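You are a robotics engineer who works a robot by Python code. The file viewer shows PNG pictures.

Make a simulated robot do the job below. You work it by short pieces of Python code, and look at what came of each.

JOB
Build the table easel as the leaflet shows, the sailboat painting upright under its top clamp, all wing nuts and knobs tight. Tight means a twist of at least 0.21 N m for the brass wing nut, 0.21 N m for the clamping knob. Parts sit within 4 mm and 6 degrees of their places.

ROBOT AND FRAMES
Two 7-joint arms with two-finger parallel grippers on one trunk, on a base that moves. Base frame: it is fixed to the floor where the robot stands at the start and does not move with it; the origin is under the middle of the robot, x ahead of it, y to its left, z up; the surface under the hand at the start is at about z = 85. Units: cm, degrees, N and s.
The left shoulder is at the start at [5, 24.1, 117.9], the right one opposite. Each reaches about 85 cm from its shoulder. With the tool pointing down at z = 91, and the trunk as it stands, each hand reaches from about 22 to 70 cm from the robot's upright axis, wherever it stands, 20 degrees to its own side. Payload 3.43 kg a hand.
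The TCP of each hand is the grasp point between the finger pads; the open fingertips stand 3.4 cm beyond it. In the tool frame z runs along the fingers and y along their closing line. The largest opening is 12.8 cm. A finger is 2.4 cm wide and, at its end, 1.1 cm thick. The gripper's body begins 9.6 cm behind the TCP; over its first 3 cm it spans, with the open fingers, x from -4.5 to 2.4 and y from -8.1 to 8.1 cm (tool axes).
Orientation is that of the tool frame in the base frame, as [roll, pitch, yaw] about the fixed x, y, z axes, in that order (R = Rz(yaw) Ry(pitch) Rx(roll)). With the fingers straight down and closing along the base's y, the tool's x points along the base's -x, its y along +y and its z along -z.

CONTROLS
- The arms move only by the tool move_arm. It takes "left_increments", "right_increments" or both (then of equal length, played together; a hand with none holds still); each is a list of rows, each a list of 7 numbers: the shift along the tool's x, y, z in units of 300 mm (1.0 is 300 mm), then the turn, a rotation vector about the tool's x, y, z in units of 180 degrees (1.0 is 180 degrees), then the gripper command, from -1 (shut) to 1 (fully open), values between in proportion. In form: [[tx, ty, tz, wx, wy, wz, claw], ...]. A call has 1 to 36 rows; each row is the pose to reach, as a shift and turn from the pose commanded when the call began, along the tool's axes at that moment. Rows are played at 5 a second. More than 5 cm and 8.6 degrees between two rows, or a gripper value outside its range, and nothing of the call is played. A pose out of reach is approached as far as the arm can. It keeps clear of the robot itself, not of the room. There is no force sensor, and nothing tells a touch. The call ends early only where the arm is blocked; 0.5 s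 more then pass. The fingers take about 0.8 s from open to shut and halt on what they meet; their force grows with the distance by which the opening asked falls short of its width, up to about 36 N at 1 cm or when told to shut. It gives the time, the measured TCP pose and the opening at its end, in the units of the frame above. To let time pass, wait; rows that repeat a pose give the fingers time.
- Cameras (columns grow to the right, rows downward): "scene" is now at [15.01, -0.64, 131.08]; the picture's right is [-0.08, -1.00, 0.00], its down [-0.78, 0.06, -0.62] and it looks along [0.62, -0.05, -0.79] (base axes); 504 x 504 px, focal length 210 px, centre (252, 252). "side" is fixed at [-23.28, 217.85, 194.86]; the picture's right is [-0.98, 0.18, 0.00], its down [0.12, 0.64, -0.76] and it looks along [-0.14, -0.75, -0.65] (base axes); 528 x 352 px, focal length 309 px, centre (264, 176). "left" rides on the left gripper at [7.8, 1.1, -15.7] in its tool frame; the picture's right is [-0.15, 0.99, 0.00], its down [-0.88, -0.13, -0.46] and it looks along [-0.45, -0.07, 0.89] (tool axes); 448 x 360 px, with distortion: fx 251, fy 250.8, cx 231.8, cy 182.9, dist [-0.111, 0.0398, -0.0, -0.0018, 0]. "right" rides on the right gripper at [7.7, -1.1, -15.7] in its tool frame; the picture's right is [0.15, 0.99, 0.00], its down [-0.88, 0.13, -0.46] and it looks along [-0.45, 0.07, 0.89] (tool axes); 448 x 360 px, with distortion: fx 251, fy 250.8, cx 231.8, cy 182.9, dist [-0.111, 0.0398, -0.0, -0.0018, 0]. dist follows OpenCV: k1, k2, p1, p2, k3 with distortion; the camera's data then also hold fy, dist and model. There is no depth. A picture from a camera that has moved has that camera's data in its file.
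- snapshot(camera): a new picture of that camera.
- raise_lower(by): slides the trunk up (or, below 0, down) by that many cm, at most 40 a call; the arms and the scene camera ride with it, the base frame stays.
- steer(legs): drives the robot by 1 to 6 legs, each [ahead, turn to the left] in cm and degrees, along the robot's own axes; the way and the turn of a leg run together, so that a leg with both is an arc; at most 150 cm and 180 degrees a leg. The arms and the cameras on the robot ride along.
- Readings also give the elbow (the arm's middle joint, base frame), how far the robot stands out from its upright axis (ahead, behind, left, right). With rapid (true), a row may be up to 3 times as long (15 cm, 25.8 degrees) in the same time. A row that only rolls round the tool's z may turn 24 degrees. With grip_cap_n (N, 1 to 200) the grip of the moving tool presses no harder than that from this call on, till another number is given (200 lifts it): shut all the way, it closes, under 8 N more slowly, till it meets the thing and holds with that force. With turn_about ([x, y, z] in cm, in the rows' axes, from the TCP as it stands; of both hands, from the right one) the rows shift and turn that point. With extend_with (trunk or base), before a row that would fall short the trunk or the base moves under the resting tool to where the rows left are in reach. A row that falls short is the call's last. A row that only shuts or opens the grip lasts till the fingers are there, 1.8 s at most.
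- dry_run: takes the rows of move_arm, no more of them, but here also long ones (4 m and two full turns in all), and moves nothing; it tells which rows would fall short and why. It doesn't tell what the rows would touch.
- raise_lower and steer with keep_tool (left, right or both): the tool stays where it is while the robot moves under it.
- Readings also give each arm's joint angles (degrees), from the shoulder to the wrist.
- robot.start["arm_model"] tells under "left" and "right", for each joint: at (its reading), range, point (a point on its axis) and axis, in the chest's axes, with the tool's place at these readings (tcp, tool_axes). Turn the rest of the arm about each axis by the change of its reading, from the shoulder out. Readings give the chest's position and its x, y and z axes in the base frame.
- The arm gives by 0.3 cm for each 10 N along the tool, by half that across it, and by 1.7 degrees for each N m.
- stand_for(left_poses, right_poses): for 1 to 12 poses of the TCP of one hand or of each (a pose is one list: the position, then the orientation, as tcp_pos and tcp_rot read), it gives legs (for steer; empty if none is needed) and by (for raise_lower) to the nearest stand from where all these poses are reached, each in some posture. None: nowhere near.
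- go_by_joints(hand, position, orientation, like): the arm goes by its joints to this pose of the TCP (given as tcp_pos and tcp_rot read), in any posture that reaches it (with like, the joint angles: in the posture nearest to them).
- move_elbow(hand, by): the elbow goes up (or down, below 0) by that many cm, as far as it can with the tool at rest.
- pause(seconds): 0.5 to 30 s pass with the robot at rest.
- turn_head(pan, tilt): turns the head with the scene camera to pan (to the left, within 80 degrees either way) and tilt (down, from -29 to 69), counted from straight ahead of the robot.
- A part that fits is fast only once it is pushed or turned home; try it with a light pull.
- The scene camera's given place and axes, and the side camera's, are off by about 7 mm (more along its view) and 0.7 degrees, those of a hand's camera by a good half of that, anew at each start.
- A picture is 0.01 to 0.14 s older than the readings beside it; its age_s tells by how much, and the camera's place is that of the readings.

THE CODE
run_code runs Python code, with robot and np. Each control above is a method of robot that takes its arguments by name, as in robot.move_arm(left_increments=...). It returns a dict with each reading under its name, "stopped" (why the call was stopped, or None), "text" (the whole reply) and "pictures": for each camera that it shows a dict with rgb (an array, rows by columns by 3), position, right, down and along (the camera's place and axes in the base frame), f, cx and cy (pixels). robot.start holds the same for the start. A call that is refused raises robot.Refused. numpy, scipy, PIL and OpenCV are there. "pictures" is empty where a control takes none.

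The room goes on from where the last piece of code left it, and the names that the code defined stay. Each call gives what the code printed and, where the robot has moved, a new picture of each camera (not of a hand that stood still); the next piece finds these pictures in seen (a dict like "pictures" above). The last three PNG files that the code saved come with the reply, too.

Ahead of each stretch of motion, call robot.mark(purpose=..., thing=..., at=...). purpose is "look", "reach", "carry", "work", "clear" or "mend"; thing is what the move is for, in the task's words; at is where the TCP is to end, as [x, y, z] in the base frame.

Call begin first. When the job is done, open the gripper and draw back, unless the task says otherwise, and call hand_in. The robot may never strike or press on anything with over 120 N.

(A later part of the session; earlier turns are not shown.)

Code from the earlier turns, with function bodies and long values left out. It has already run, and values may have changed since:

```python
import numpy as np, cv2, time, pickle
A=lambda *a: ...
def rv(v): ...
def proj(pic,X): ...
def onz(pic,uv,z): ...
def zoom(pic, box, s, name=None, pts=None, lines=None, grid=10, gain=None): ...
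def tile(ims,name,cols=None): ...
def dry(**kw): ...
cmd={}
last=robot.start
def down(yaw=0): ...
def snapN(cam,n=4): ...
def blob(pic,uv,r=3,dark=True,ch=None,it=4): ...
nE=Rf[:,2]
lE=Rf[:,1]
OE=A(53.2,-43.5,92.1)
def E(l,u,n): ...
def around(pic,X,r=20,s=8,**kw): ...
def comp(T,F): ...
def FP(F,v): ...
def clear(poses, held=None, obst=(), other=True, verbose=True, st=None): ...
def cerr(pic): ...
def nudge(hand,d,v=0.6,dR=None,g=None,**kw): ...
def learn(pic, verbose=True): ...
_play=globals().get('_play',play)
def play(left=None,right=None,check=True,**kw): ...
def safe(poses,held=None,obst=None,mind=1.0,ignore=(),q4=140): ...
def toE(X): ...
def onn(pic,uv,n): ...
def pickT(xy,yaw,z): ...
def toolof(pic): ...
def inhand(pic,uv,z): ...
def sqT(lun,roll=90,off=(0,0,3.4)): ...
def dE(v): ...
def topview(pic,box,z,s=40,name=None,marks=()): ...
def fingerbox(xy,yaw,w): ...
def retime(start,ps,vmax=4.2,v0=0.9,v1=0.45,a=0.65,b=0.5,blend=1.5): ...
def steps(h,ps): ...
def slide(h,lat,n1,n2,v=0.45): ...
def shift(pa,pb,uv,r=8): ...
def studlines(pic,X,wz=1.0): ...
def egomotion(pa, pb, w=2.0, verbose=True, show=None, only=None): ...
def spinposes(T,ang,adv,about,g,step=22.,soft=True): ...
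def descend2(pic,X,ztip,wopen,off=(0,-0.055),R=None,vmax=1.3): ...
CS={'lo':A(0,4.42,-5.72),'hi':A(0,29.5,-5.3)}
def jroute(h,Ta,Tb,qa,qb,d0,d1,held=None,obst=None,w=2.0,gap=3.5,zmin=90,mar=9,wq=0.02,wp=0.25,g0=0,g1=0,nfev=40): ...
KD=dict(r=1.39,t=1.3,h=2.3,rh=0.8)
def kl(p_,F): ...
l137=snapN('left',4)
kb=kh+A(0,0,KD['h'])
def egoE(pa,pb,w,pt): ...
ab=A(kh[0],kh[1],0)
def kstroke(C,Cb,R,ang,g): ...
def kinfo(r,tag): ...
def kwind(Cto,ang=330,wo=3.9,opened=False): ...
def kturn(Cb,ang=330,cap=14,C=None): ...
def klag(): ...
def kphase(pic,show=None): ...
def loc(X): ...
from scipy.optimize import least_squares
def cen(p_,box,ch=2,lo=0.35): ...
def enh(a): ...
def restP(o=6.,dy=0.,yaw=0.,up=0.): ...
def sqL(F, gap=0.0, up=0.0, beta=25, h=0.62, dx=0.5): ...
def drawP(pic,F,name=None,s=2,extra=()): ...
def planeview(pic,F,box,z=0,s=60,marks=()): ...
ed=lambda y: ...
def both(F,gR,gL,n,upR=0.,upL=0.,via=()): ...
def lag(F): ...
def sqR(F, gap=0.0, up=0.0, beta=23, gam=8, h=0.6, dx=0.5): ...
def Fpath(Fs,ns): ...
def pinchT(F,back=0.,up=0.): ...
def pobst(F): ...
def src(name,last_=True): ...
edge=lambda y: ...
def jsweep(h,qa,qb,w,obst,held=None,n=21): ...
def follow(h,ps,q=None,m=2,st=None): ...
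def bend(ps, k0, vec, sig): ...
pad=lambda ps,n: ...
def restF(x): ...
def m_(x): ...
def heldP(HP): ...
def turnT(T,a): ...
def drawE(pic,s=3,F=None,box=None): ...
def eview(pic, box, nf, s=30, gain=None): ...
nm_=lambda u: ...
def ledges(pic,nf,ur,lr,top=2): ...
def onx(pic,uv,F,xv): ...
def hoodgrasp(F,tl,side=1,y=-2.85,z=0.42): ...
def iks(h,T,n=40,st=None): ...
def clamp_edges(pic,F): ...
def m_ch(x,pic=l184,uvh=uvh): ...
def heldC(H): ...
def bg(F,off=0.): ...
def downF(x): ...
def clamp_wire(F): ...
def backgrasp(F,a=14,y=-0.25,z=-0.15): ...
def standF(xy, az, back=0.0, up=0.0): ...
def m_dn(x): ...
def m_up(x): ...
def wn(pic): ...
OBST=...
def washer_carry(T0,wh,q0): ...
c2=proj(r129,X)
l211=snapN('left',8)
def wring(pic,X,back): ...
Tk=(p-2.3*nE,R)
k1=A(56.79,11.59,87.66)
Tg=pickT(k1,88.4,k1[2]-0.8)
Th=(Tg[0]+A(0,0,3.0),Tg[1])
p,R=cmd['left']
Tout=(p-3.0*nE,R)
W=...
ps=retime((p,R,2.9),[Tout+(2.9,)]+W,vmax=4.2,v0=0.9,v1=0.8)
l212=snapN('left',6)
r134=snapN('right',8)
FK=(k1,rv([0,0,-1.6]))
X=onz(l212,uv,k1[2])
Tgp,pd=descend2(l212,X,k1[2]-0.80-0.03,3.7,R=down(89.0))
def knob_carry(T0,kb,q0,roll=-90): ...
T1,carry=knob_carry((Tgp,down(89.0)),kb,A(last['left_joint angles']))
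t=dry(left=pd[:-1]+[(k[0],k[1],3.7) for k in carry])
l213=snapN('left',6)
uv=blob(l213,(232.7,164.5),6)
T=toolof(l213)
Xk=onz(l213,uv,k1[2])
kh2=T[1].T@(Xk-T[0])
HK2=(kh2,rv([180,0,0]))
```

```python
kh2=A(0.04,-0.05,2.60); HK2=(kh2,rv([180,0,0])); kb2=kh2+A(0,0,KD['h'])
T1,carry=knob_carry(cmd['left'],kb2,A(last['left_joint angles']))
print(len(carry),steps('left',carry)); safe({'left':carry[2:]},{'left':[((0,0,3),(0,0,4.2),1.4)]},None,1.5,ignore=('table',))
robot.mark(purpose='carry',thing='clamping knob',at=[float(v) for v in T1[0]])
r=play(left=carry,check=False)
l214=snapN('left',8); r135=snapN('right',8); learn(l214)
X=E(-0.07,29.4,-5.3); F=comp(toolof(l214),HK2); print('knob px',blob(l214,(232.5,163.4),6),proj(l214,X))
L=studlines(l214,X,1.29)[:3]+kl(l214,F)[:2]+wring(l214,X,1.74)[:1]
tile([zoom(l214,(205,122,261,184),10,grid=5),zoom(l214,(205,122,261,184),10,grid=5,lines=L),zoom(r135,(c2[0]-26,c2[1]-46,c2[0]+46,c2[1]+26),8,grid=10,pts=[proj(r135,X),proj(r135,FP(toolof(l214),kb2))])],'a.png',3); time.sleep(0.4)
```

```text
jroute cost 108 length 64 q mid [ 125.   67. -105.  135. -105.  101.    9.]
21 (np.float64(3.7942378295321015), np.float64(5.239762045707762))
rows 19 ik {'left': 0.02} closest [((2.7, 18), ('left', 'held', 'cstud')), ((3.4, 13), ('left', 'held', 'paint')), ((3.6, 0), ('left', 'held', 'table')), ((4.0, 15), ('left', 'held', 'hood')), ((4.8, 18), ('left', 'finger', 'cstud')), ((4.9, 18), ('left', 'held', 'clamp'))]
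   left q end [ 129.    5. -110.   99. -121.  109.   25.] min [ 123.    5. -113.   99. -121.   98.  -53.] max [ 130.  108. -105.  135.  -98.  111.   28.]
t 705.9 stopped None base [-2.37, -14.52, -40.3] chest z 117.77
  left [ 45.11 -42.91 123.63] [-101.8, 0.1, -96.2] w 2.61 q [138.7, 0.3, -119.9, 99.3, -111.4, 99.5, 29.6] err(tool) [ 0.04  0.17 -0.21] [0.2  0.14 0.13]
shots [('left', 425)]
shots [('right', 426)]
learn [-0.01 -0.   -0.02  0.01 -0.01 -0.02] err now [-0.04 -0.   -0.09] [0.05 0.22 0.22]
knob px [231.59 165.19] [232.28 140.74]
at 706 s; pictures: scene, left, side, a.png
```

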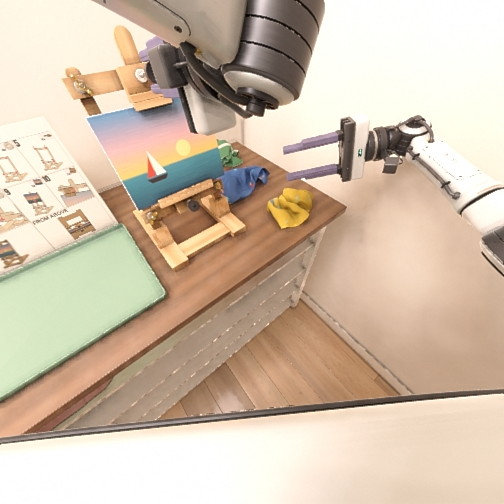

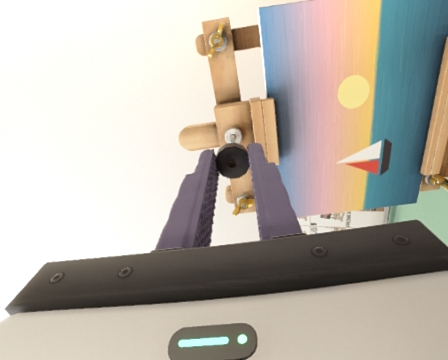

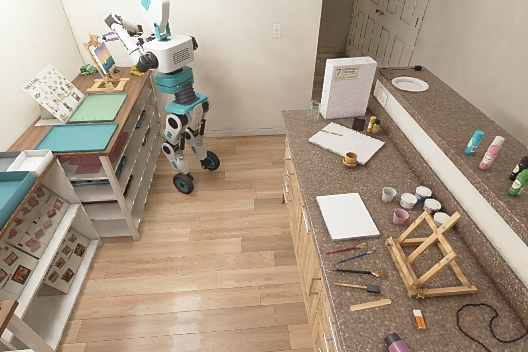

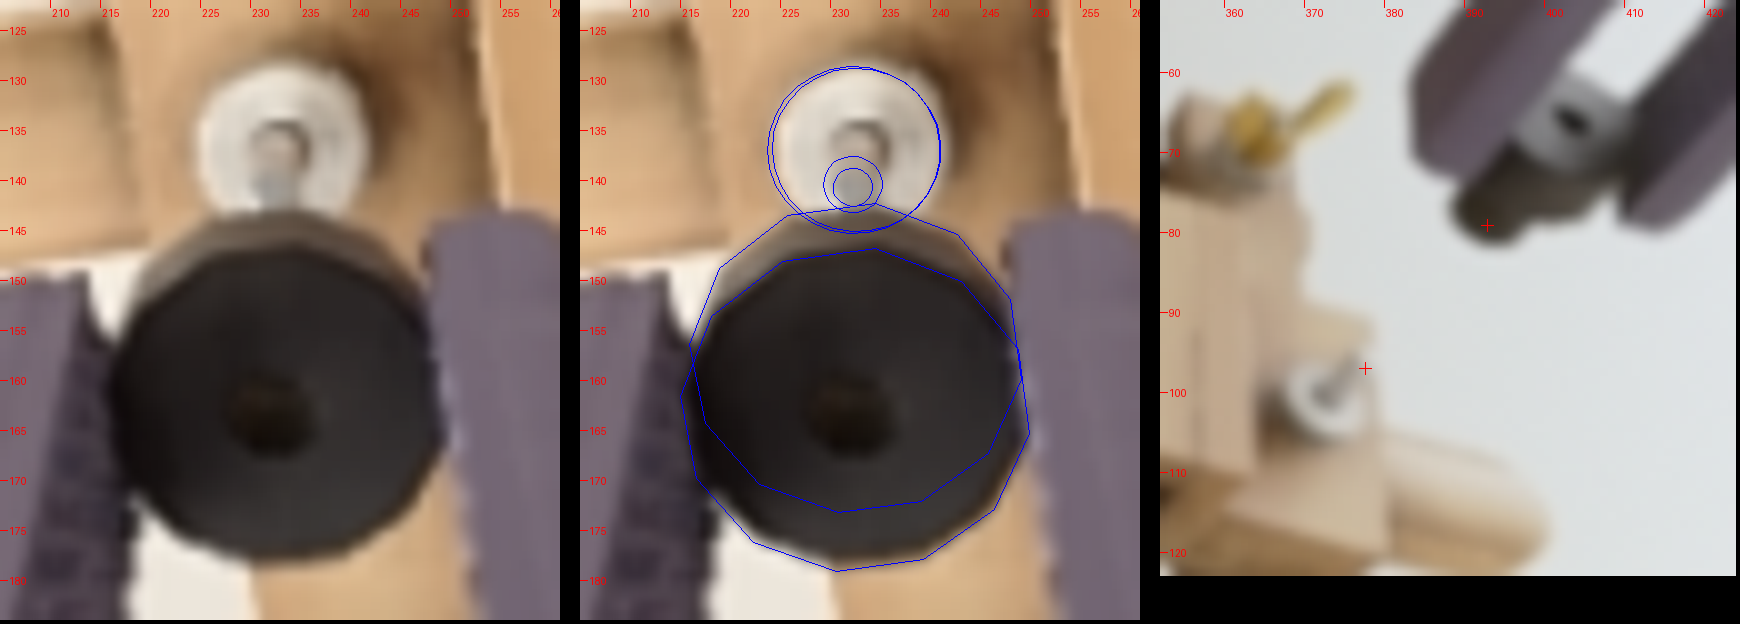

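```python
S_=onn(l214,(232.5,140.6),-5.3); kb2=A(0.06,-0.05,4.80); d=S_-toE(FP(toolof(l214),kb2)); print(S_,d)
robot.mark(purpose='carry',thing='clamping knob',at=[float(v) for v in cmd['left'][0]+dE(d)])
nudge('left',dE(A(d[0],d[1],d[2]-0.4)),v=1.1,check=False)
l215=snapN('left',8); r136=snapN('right',8)
adv=egoE(l214,l215,2.6,kb2); left_=d-adv; print('advance',adv,'left over',left_)
X=FP(toolof(l215),kb2)+dE(left_)
tile([zoom(l215,(205,122,261,184),10,grid=5),zoom(l215,(205,122,261,184),10,grid=5,lines=wring(l215,X,1.74)[:1]+kl(l215,comp(toolof(l215),HK2))[:2]),zoom(r136,(c2[0]-26,c2[1]-26,c2[0]+26,c2[1]+26),12,grid=10,pts=[proj(r136,X),proj(r136,FP(toolof(l215),kb2))])],'a.png',3); time.sleep(0.4)
```

```text
[-0.08 29.38 -5.3 ] [0.02 0.05 3.92]
t 707.3 stopped None base [-2.37, -14.52, -40.3] chest z 117.77
  left [ 48.78 -43.2  123.09] [-101.8, 0.1, -96.2] w 2.61 q [136.8, 2.7, -123.0, 97.5, -114.9, 95.8, 27.9] err(tool) [-0.04 -0.03 -0.02] [0.19 0.12 0.11]
shots [('left', 427)]
shots [('right', 428)]
ego [-0.13 -0.15  3.58  0.05  0.11  0.08] sd [0.04 0.03 0.04 0.18 0.22 0.05] n 36 med 0.23 readings [-0.07 -0.18  3.6  -0.02  0.02 -0.08]
advance [0.1  0.16 3.58] left over [-0.09 -0.11  0.34]
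at 707 s; pictures: scene, left, side, a.png
```

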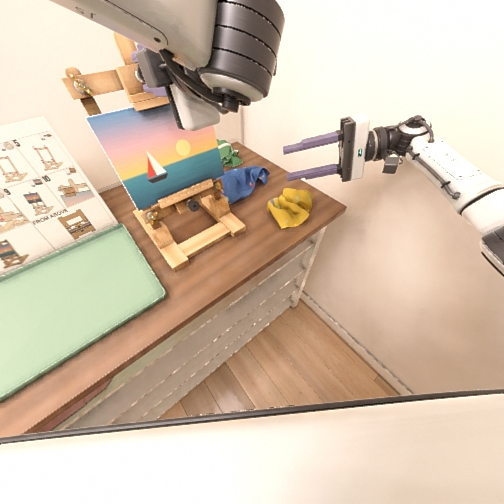

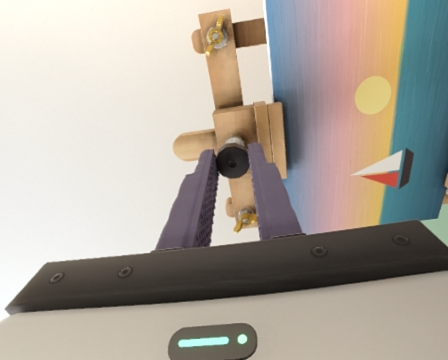

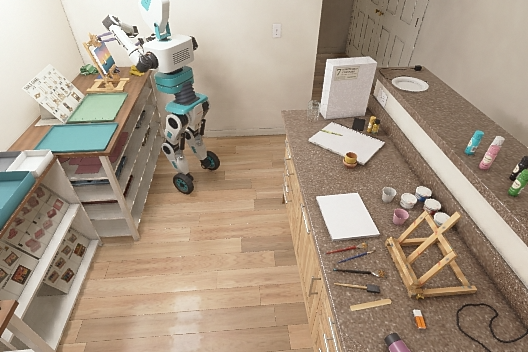

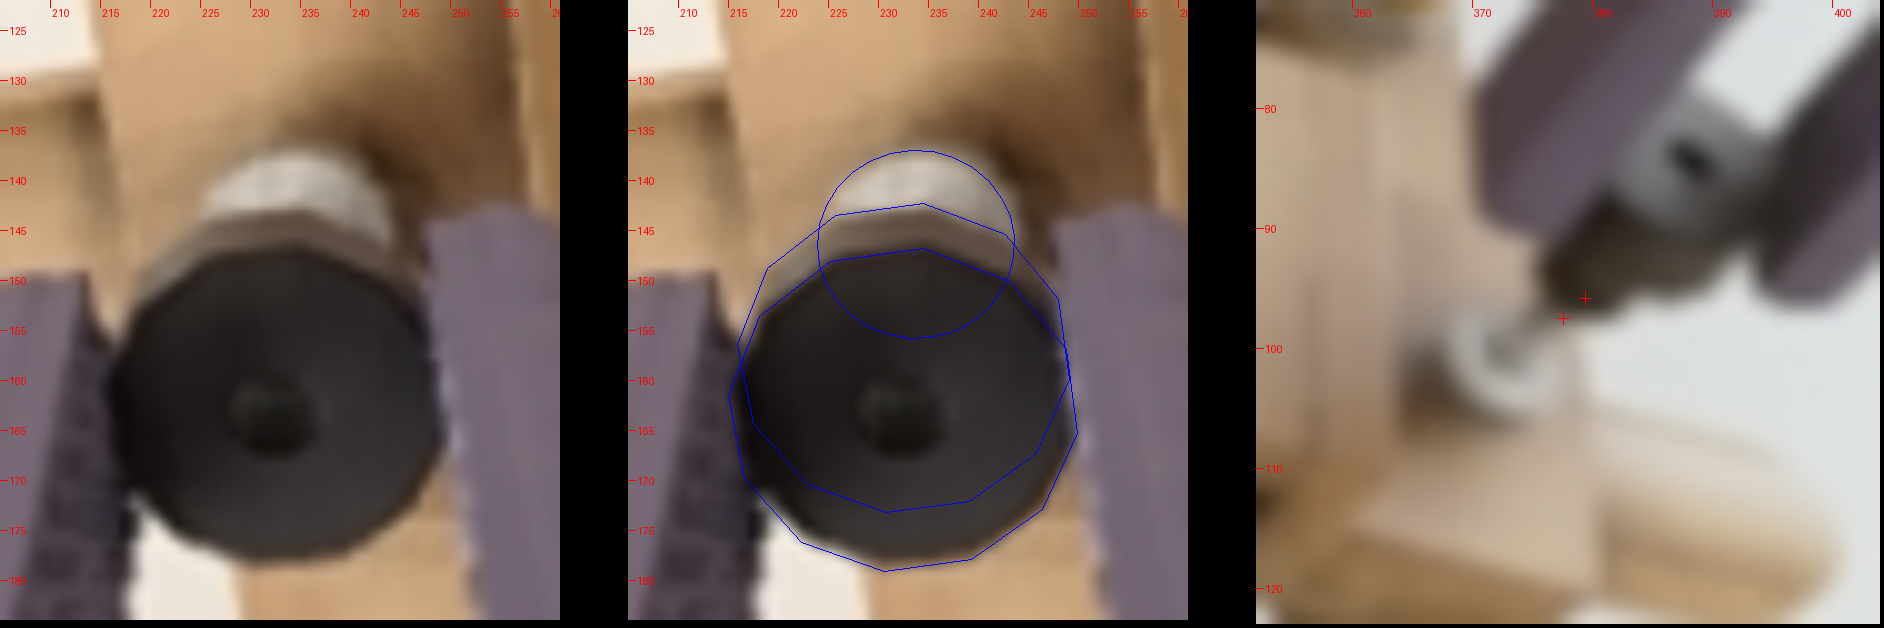

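```python
robot.mark(purpose='work',thing='clamping knob',at=[float(v) for v in cmd['left'][0]+1.2*nE])
play(left=slide('left',(-0.07,-0.10),0.05,0.72,v=0.3),check=False)
l216=snapN('left',8); r137=snapN('right',8); a1=egoE(l215,l216,2.6,kb2); print('advance',a1,'left',left_-a1,'easel',shift(r136,r137,(368,155),8),'mast top',shift(r136,r137,(396,119),5),'knob in hand',shift(l215,l216,(232.5,172),6))
X=FP(toolof(l216),kb2)+dE(left_-a1)
tile([zoom(l216,(205,122,261,184),10,grid=5),zoom(l216,(205,122,261,184),10,grid=5,lines=wring(l216,X,1.74)[:1]+kl(l216,comp(toolof(l216),HK2))[:2]),zoom(r137,(c2[0]-26,c2[1]-26,c2[0]+26,c2[1]+26),12,grid=10)],'a.png',3); time.sleep(0.4)
```

```text
t 708.6 stopped None base [-2.37, -14.52, -40.3] chest z 117.77
  left [ 49.29 -43.31 122.75] [-101.8, 0.1, -96.2] w 2.61 q [136.2, 2.8, -123.6, 96.9, -115.5, 95.3, 27.9] err(tool) [-0.05  0.09 -0.16] [0.19 0.12 0.11]
shots [('left', 429)]
shots [('right', 430)]
ego [ 0.07  0.11  0.67 -0.32  0.16 -0.04] sd [0.01 0.01 0.01 0.05 0.04 0.02] n 37 med 0.08 readings [-0.07  0.07  0.55  0.06 -0.09  0.11]
advance [-0.09 -0.13  0.67] left [ 0.    0.03 -0.33] easel [-0.43  0.27] mast top [-0.7  0.2] knob in hand [-0.85  0.13]
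at 709 s; pictures: scene, left, side, a.png
```

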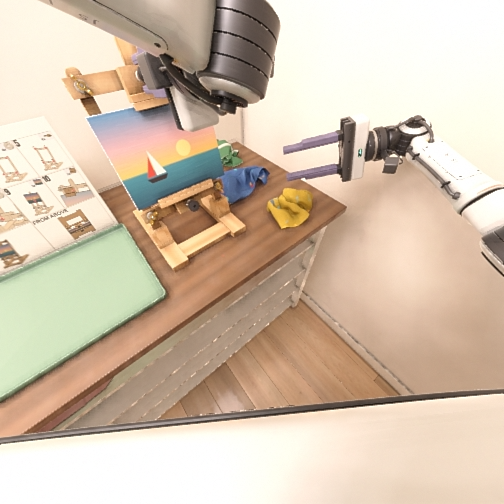

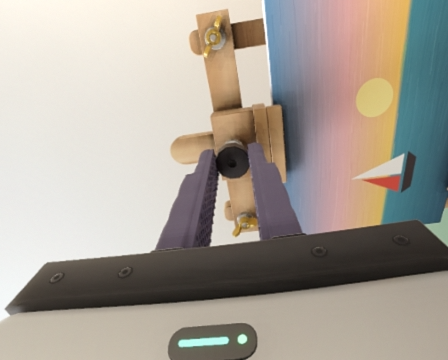

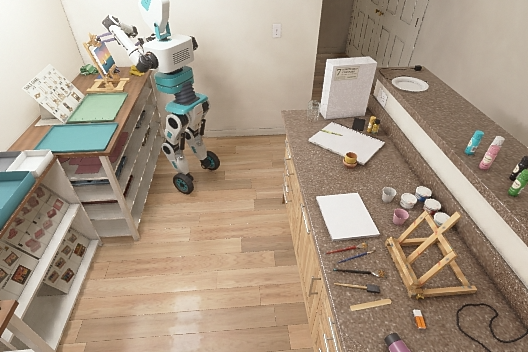

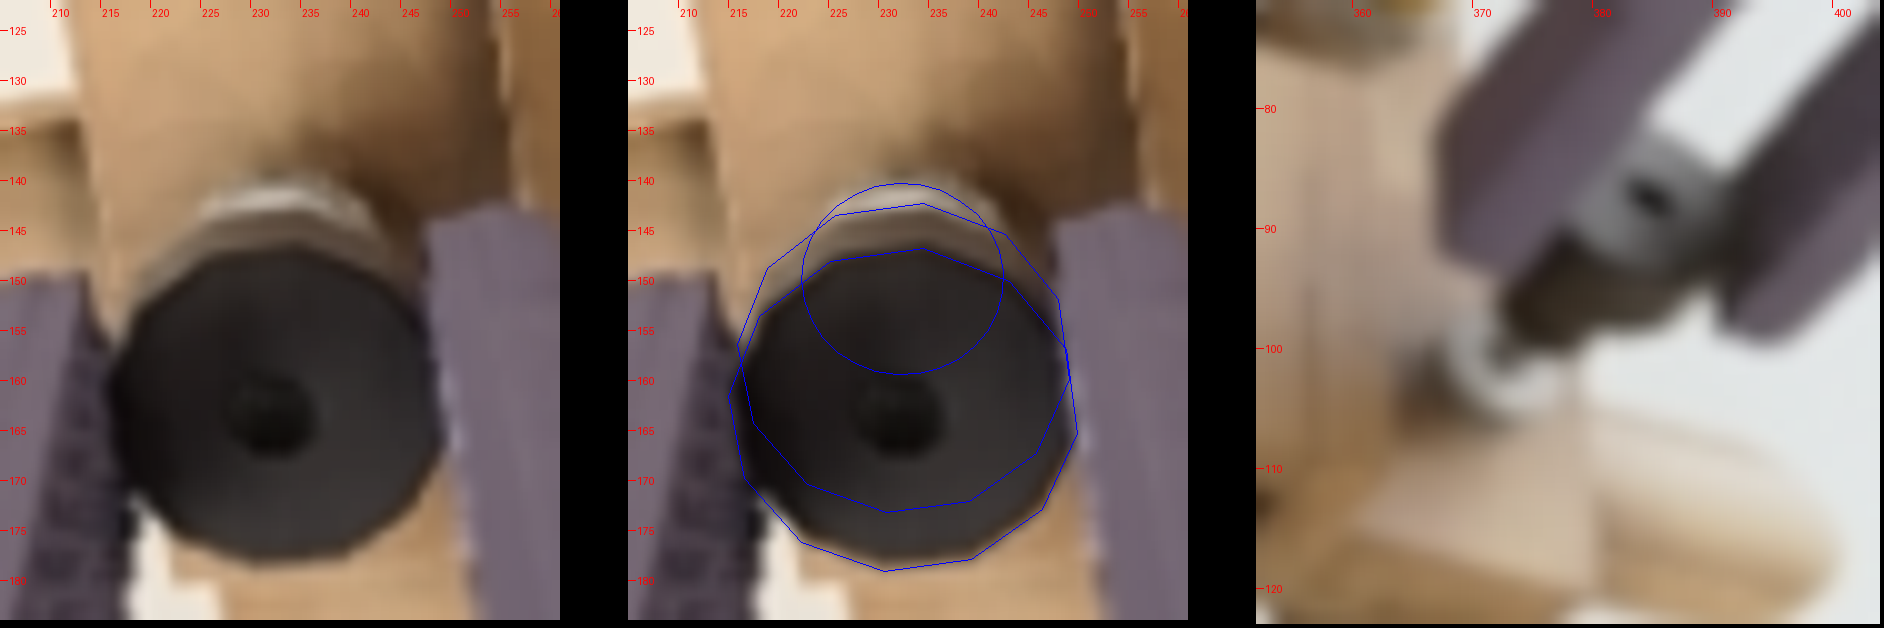

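```python
nudge('left',dE(A(0,0.02,0.36)),v=0.25,check=False)
l217=snapN('left',8); r138=snapN('right',10); a2=egoE(l216,l217,2.6,kb2); print('advance',a2,'left',left_-a1-a2)
def easel_def(rb,ra=None):
    ra=r134 if ra is None else ra
    v=[shift(ra,rb,uv,k) for uv,k in(((368,155),8),((348,156),6),((396,120),5),((286,57),9),((210,118),8))]
    print('  TR nut, paint corner, mast top, boat, LR nut:',*v); return v
for p_ in (r135,r136,r137,r138): easel_def(p_)
print(cerr(l216),cerr(l217))
X=FP(toolof(l217),kb2)+dE(left_-a1-a2)
tile([zoom(l217,(205,122,261,184),10,grid=5),zoom(l217,(205,122,261,184),10,grid=5,lines=wring(l217,X,1.74)[:1]+kl(l217,comp(toolof(l217),HK2))[:2]),zoom(r138,(c2[0]-26,c2[1]-26,c2[0]+26,c2[1]+26),12,grid=10)],'a.png',3); time.sleep(0.4)
```

```text
t 709.6 stopped None base [-2.37, -14.52, -40.3] chest z 117.77
  left [ 49.69 -43.3  122.83] [-102.1, 0.1, -96.2] w 2.61 q [136.0, 3.1, -123.8, 96.5, -115.7, 94.8, 27.4] err(tool) [-0.11 -0.05 -0.15] [-0.11  0.12  0.11]
shots [('left', 431)]
shots [('right', 432)]
ego [ 0.01 -0.06  0.41 -0.02 -0.15  0.01] sd [0.01 0.01 0.01 0.06 0.03 0.02] n 34 med 0.06 readings [ 0.1  -0.09  0.3  -0.13 -0.02 -0.08]
advance [0.01 0.06 0.41] left [-0.   -0.03 -0.74]
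  TR nut, paint corner, mast top, boat, LR nut: [ 0.15 -0.1 ] [ 0.03 -0.11] [ 0.33 -0.08] [ 0.16 -0.05] [ 0.01 -0.06]
  TR nut, paint corner, mast top, boat, LR nut: [ 0.1  -0.15] [ 0.07 -0.08] [ 0.18 -0.06] [ 0.11 -0.09] [-0.04  0.01]
  TR nut, paint corner, mast top, boat, LR nut: [-0.33  0.13] [-0.01  0.09] [-0.46  0.09] [-0.08  0.01] [-0.05  0.12]
  TR nut, paint corner, mast top, boat, LR nut: [-0.21  0.04] [ 0.17 -0.  ] [-0.58 -0.1 ] [-0.23 -0.17] [-0.19  0.05]
(array([-0.43,  0.21,  0.14]), array([0.09, 0.14, 0.24])) (array([-0.13,  0.08,  0.16]), array([-0.04,  0.12,  0.17]))
at 710 s; pictures: scene, left, side, a.png
```

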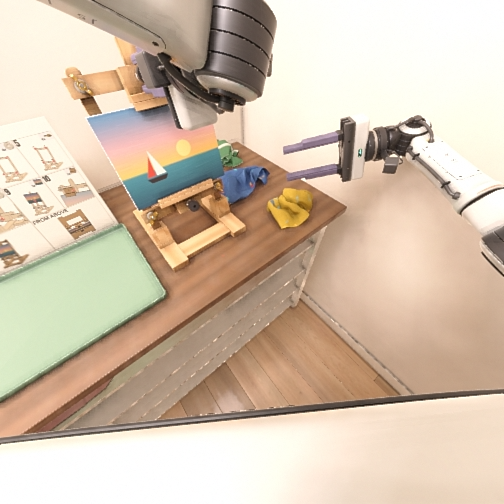

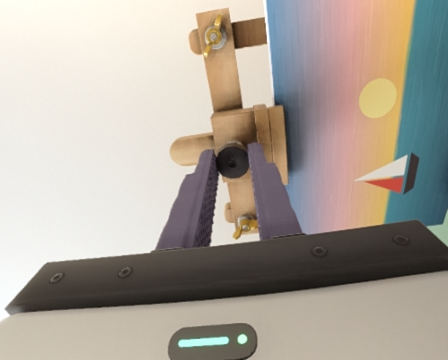

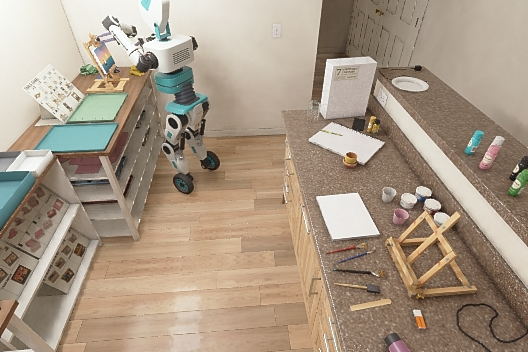

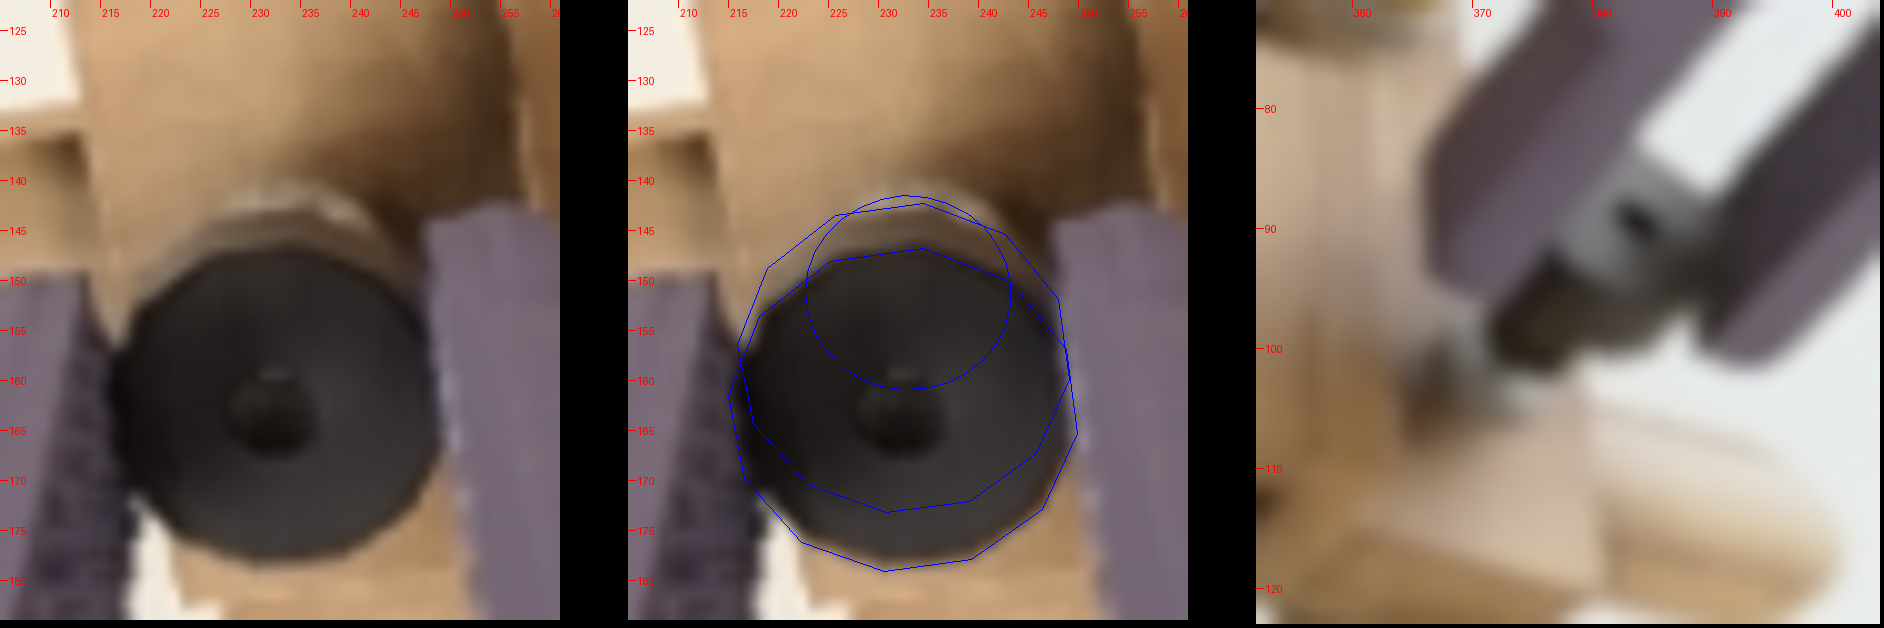

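```python
nudge('left',dE(A(0,-0.01,0.22)),v=0.22,check=False)
l218=snapN('left',8); r139=snapN('right',10); a3=egoE(l217,l218,2.6,kb2); print('advance',a3,'left',left_-a1-a2-a3); easel_def(r139); print(cerr(l218))
for n in ['kstroke','kturn','kwind','kcentre','kinfo','springback','_play']:
    try: print(*src(n))
    except Exception as e: print(n,e)
ab=A(kh2[0]+0.02,kh2[1],0); T=cmd['left']
for ang in (180,190,195): print(ang,dry(left=spinposes(T,ang,0.03,ab,0))[:200])
```

```text
t 710.4 stopped None base [-2.37, -14.52, -40.3] chest z 117.78
  left [ 49.83 -43.34 122.9 ] [-102.3, 0.1, -96.2] w 2.61 q [135.9, 3.3, -123.8, 96.2, -115.8, 94.5, 27.2] err(tool) [-0.08 -0.16 -0.24] [-0.31  0.12  0.11]
shots [('left', 433)]
shots [('right', 434)]
ego [ 0.   -0.    0.01  0.01  0.02  0.02] sd [0.01 0.01 0.01 0.03 0.03 0.02] n 38 med 0.03 readings [-0.05  0.12  0.12 -0.3   0.1  -0.03]
advance [-0.    0.    0.01] left [ 0.   -0.04 -0.75]
  TR nut, paint corner, mast top, boat, LR nut: [-0.56  0.53] [-0.59  0.47] [-0.79  0.59] [-0.26  0.42] [-0.21  0.32]
(array([-0.24,  0.15,  0.08]), array([-0.34,  0.22,  0.14]))
code245 def kstroke(C,Cb,R,ang,g):
    ps=spinposes(kpose(C,R),ang,0,ab,g,23.); n=len(ps); out=[]; acc=0; Rp=R
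    for p_,R_,g_ in ps:
        acc+=np.linalg.norm(R2rv(Rp.T@R_)); Rp=R_; out.append((p_+(Cb-C)*acc/abs(ang),R_,g_))
    return out

code246 def kturn(Cb,ang=330,cap=14,C=None):
    T=cmd['left']; C=FP(T,ab) if C is None else C; P=kpose(C,T[1])
    r=_play(left=[(P[0],P[1],0)]+kstroke(C,Cb,T[1],ang,0),grip_cap_n=cap,show=False); kinfo(r,'stroke')
    if r['stopped']: raise RuntimeError(r['text'])
    return r

code246 def kwind(Cto,ang=330,wo=3.9,opened=False):
    T=cmd['left']; C=FP(T,ab)
    ps=([] if opened else [(T[0],T[1],wo)])+kstroke(C,Cto,T[1],-ang,wo)
    r=_play(left=ps,show=False)
    if r['stopped'] or r['left_elbow'][2]<100: raise RuntimeError(r['text'])
    return r

code246 def kcentre(pic,z=2.63):
    uv=blob(pic,(232.5,164.5),6); v=inhand(pic,uv,z); d=toolof(pic)[1]@A(v[0]-ab[0],v[1]-ab[1],0); print('  knob px',uv,'off (E)',toE(OE+d)); return d

code245 def kinfo(r,tag):
    lag=R2rv(cmd['left'][1].T@meas('left')[1]); print(tag,'w',r['left_gripper_width'],'q',r['left_joint angles'],'lag',lag.round(2),'err',toE(meas('left')[0])-toE(cmd['left'][0]),'t',r['clock'],r['stopped'])

code164 def springback(wo=4.2):
    a=snapN('left',3); p,R=cmd['left']; _play(left=[(p,R,wo)],show=False); b=snapN('left',3); x=egomotion(a,b,wo); print('twist about %.2f N m'%(x[5]/1.7)); return a,b

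_play list index out of range
180 every row is in reach
190 every row is in reach
195 every row is in reach
at 710 s; pictures: scene, side
```

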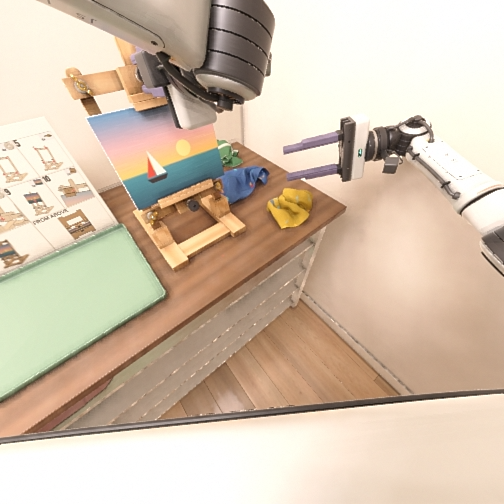

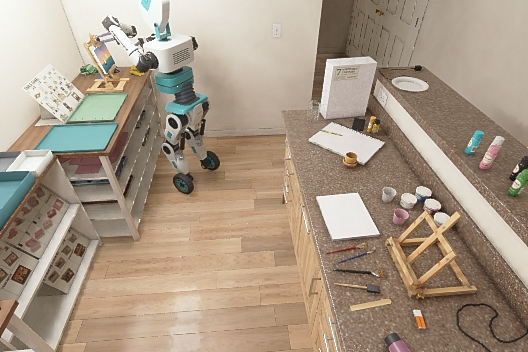

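```python
robot.mark(purpose='work',thing='clamping knob',at=[float(v) for v in cmd['left'][0]+0.2*nE])
Ra=cmd['left'][1]; C0=FP(cmd['left'],ab); C1=C0-0.06*nE
r=_play(left=kstroke(C0,C1,Ra,190,0),grip_cap_n=14,show=False); kinfo(r,'stroke')
l219=snapN('left',6); r140=snapN('right',8); easel_def(r140)
if not r['stopped']:
    T=cmd['left']; r=_play(left=[(T[0]-0.05*nE,T[1],3.9)],show=False)
    l220=snapN('left',6); r141=snapN('right',8); easel_def(r141); x=egomotion(l219,l220,3.9)
    tile([zoom(p_,(205,128,261,190),8,grid=5) for p_ in (l218,l219,l220)]+[zoom(p_,(c2[0]-26,c2[1]-26,c2[0]+26,c2[1]+26),8.6,grid=10) for p_ in (r139,r140,r141)],'a.png',3); time.sleep(0.4)
```

```text
stroke w 2.55 q [143.5, -3.5, -133.4, 95.7, -106.8, 85.1, -158.6] lag [-0.05  0.11 -0.22] err [ 0.21 -0.03 -0.12] t 712.7 None
shots [('left', 435)]
shots [('right', 436)]
  TR nut, paint corner, mast top, boat, LR nut: [-0.46  0.39] [-0.3  0.4] [-0.56  0.52] [-0.14  0.35] [-0.21  0.21]
shots [('left', 437)]
shots [('right', 438)]
  TR nut, paint corner, mast top, boat, LR nut: [-0.26  0.19] [0.01 0.04] [ 82.38 -56.15] [-0.16 -0.02] [-0.06  0.13]
ego [-0.12  0.1   0.02  0.08  0.01  0.05] sd [0.   0.   0.01 0.01 0.01 0.01] n 74 med 0.05 readings [-0.16  0.13 -0.02 -0.08  0.01 -0.16]
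at 714 s; pictures: scene, left, side, a.png
```

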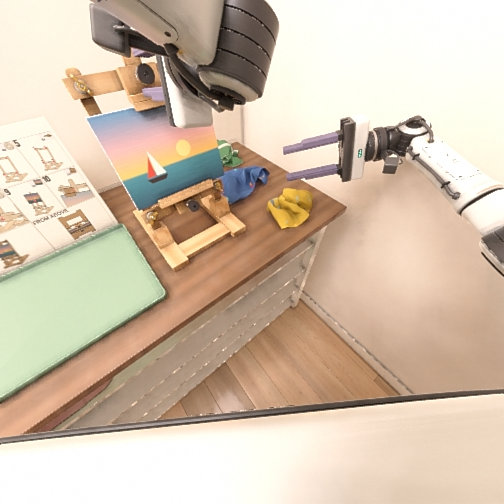

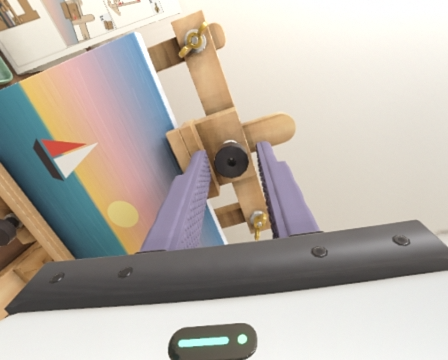

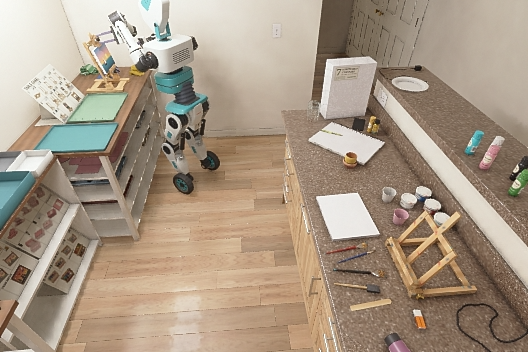

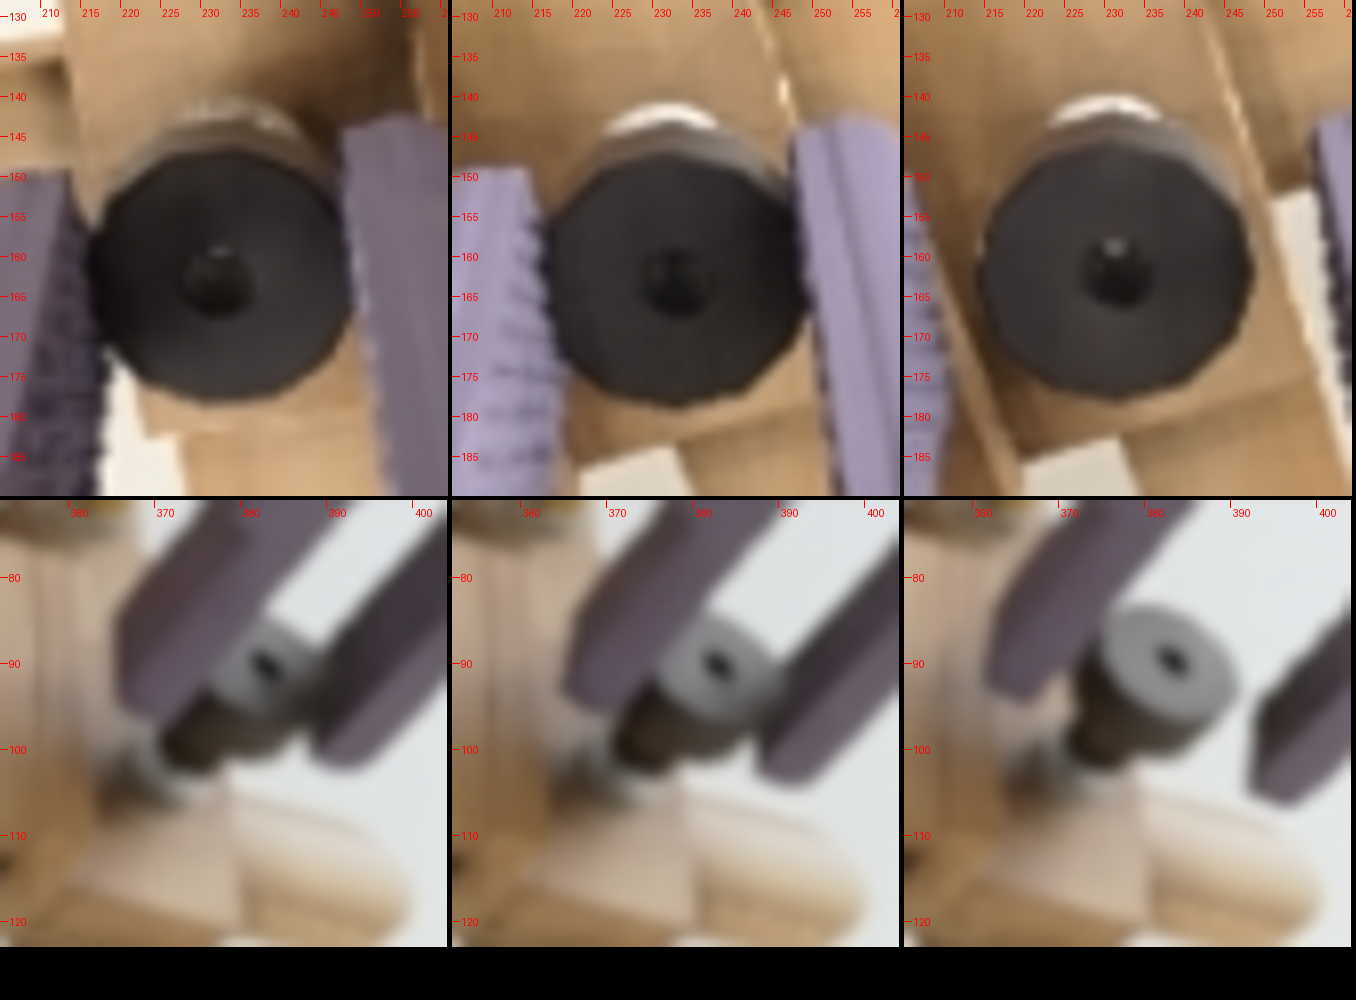

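```python
def kface(pic):
    img=pic['rgb'].astype(np.float32); g=img[...,0]; c=A(232.,163.)
    for it in range(4):
        P=[]
        for a in np.radians(np.arange(0,360,6.)):
            if np.sin(a)<-0.45: continue   # the side wall shows along the upper edge
            rr=np.arange(11,20.5,0.2); u=c+rr[:,None]*A(np.cos(a),np.sin(a)*0.94)-0.5
            pr=cv2.remap(g,u[None,:,0].astype(np.float32),u[None,:,1].astype(np.float32),cv2.INTER_CUBIC)[0]; dg=pr[6:]-pr[:-6]; i=int(np.argmax(dg))
            if dg[i]>12: P.append(u[i+3]+0.5)
        P=np.array(P); s=least_squares(lambda x:np.r_[np.hypot(P[:,0]-x[0],(P[:,1]-x[1])/0.94)-x[2],(x[2]-16.6)*6],[*c,16.6],loss='soft_l1',f_scale=0.4); c=s.x[:2]
    return c,s.x[2]
for p_ in (l215,l218,l219,l220): print(kface(p_),blob(p_,(232.5,163.5),6))
K0=kface(l218)[0]
def kcentre(pic,z=2.60):
    uv=kface(pic)[0]-K0+A(232.5,163.2); v=inhand(pic,uv,z); d=toolof(pic)[1]@A(v[0]-ab[0],v[1]-ab[1],0); print('  knob px',uv,'off (E)',toE(OE+d)); return d
dB=kcentre(l220); CB=FP(cmd['left'],ab)+0.7*dB; CA=FP(cmd['left'],ab)
print(dry(left=kstroke(CA,CA,cmd['left'][1],-330,3.9))[:300])
```

```text
(array([232.69, 162.99]), np.float64(16.709706120227473)) [231.59 165.32]
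(array([232.6 , 163.01]), np.float64(16.72543517901566)) [231.31 165.2 ]
(array([232.76, 163.22]), np.float64(16.92192723605314)) [232.98 164.72]
(array([231.29, 162.17]), np.float64(17.123959103941797)) [232.12 163.46]
  knob px [231.19 162.36] off (E) [ 0.11 -0.07 -0.  ]
every row is in reach
at 714 s; pictures: scene, side
```

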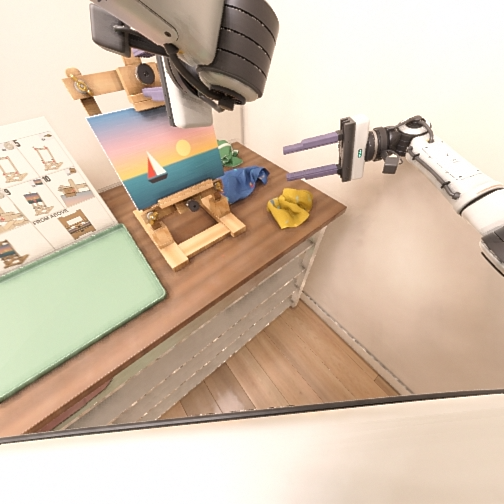

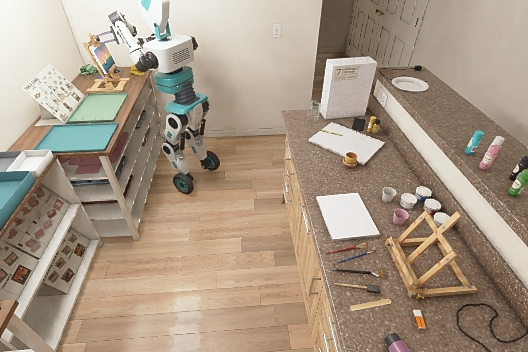

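```python
r=kwind(CA,opened=True); print(r['left_joint angles']); l221=snapN('left',4); dA=kcentre(l221); CA=CA+0.7*dA
pics=[l221]
assert np.linalg.norm(dA)<0.45
CB=CB+0.07*nE; kturn(CB,C=CA); pics.append(snapN('left',4)); r142=snapN('right',6); easel_def(r142)
tile([zoom(p_,(205,128,261,190),8,grid=5) for p_ in pics]+[zoom(r142,(c2[0]-26,c2[1]-26,c2[0]+26,c2[1]+26),8.6,grid=10)],'a.png',3); time.sleep(0.4)
```

```text
[125.1, 8.7, -111.5, 96.4, -128.1, 105.3, 161.0]
shots [('left', 439)]
  knob px [232.4  163.32] off (E) [ 0.   -0.01  0.  ]
stroke w 2.68 q [142.6, -2.6, -132.2, 95.7, -107.8, 86.3, -159.4] lag [0.15 0.2  0.17] err [-0.21  0.08 -0.09] t 721.8 None
shots [('left', 440)]
shots [('right', 441)]
  TR nut, paint corner, mast top, boat, LR nut: [-0.11  0.04] [-0.   -0.01] [-0.1  -0.06] [-0.04  0.  ] [-0.04  0.03]
at 722 s; pictures: scene, left, side, a.png
```

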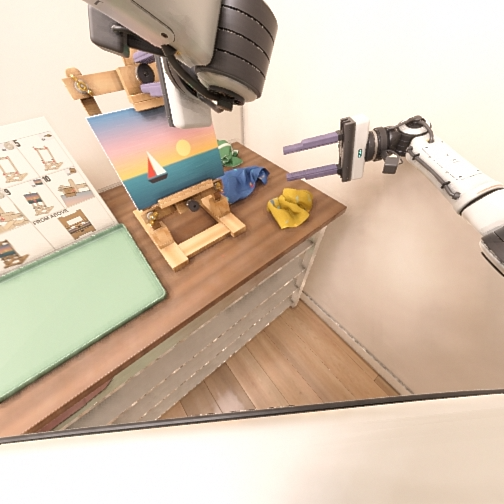

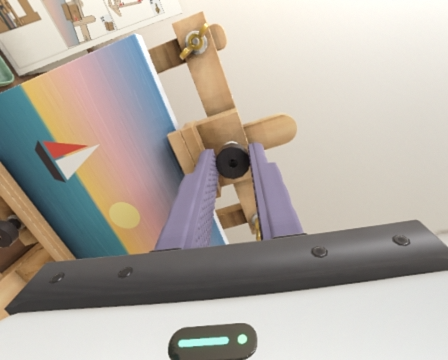

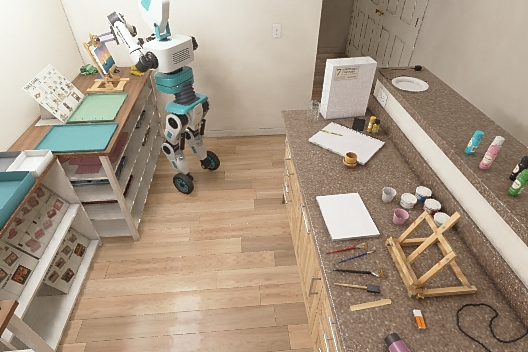

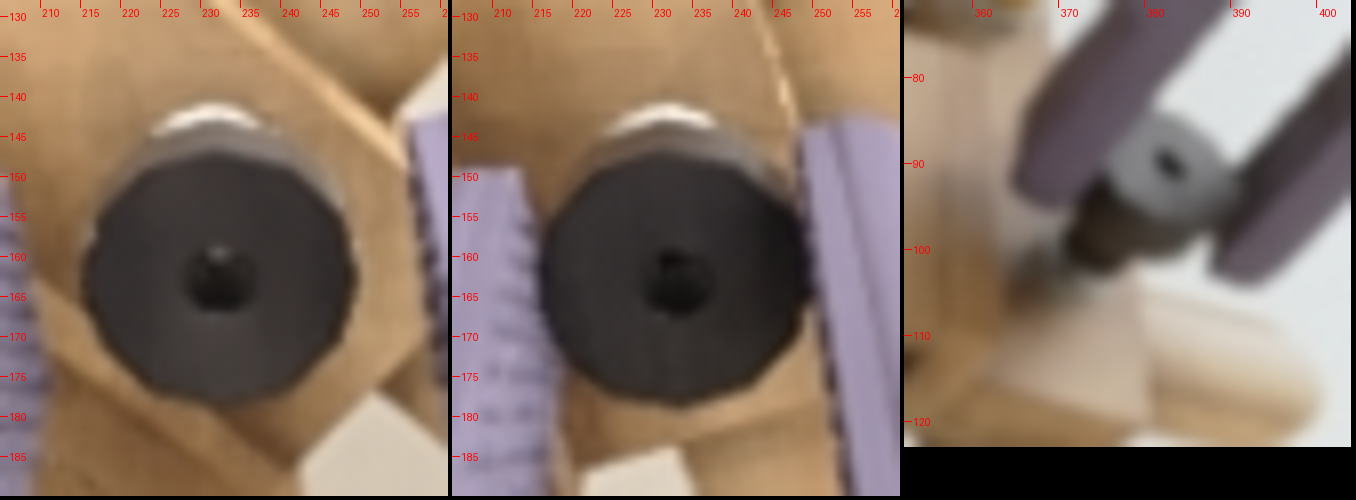

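```python
rr_=[]
for k in range(2):
    CA=CA+0.09*nE; kwind(CA); pics.append(snapN('left',4)); dA=kcentre(pics[-1]); CA=CA+0.5*dA
    assert np.linalg.norm(dA)<0.4
    CB=CB+0.09*nE; kturn(CB,C=CA,cap=14); pics.append(snapN('left',4)); rr_.append(snapN('right',6)); v=easel_def(rr_[-1])
    if klag()<-0.45 or np.linalg.norm(v[0])>0.9: break
tile([zoom(p_,(205,128,261,190),7,grid=5) for p_ in pics[2:]]+[zoom(p_,(c2[0]-26,c2[1]-26,c2[0]+26,c2[1]+26),7.5,grid=10) for p_ in [r140,r142]+rr_],'a.png',4); time.sleep(0.4)
```

```text
shots [('left', 442)]
  knob px [231.53 163.3 ] off (E) [ 0.06 -0.05 -0.  ]
stroke w 2.71 q [144.0, -3.2, -133.5, 96.4, -106.8, 84.5, -158.8] lag [ 0.05 -0.4   0.2 ] err [-0.09 -0.01 -0.27] t 730.8 None
shots [('left', 443)]
shots [('right', 444)]
  TR nut, paint corner, mast top, boat, LR nut: [ 0.2  -0.74] [ 0.28 -0.53] [-0.02 -0.71] [-0.11 -0.45] [ 0.05 -0.34]
shots [('left', 445)]
  knob px [232.88 163.54] off (E) [-0.04  0.   -0.  ]
stroke w 2.56 q [143.6, -3.4, -133.7, 95.9, -106.8, 84.6, -158.9] lag [ 0.02 -0.04  0.01] err [ 0.   -0.07 -0.19] t 739.5 None
shots [('left', 446)]
shots [('right', 447)]
  TR nut, paint corner, mast top, boat, LR nut: [-0.1  -0.05] [ 0.17 -0.17] [-0.39 -0.42] [-0.36 -0.22] [-0.27 -0.02]
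at 739 s; pictures: scene, side, a.png
```

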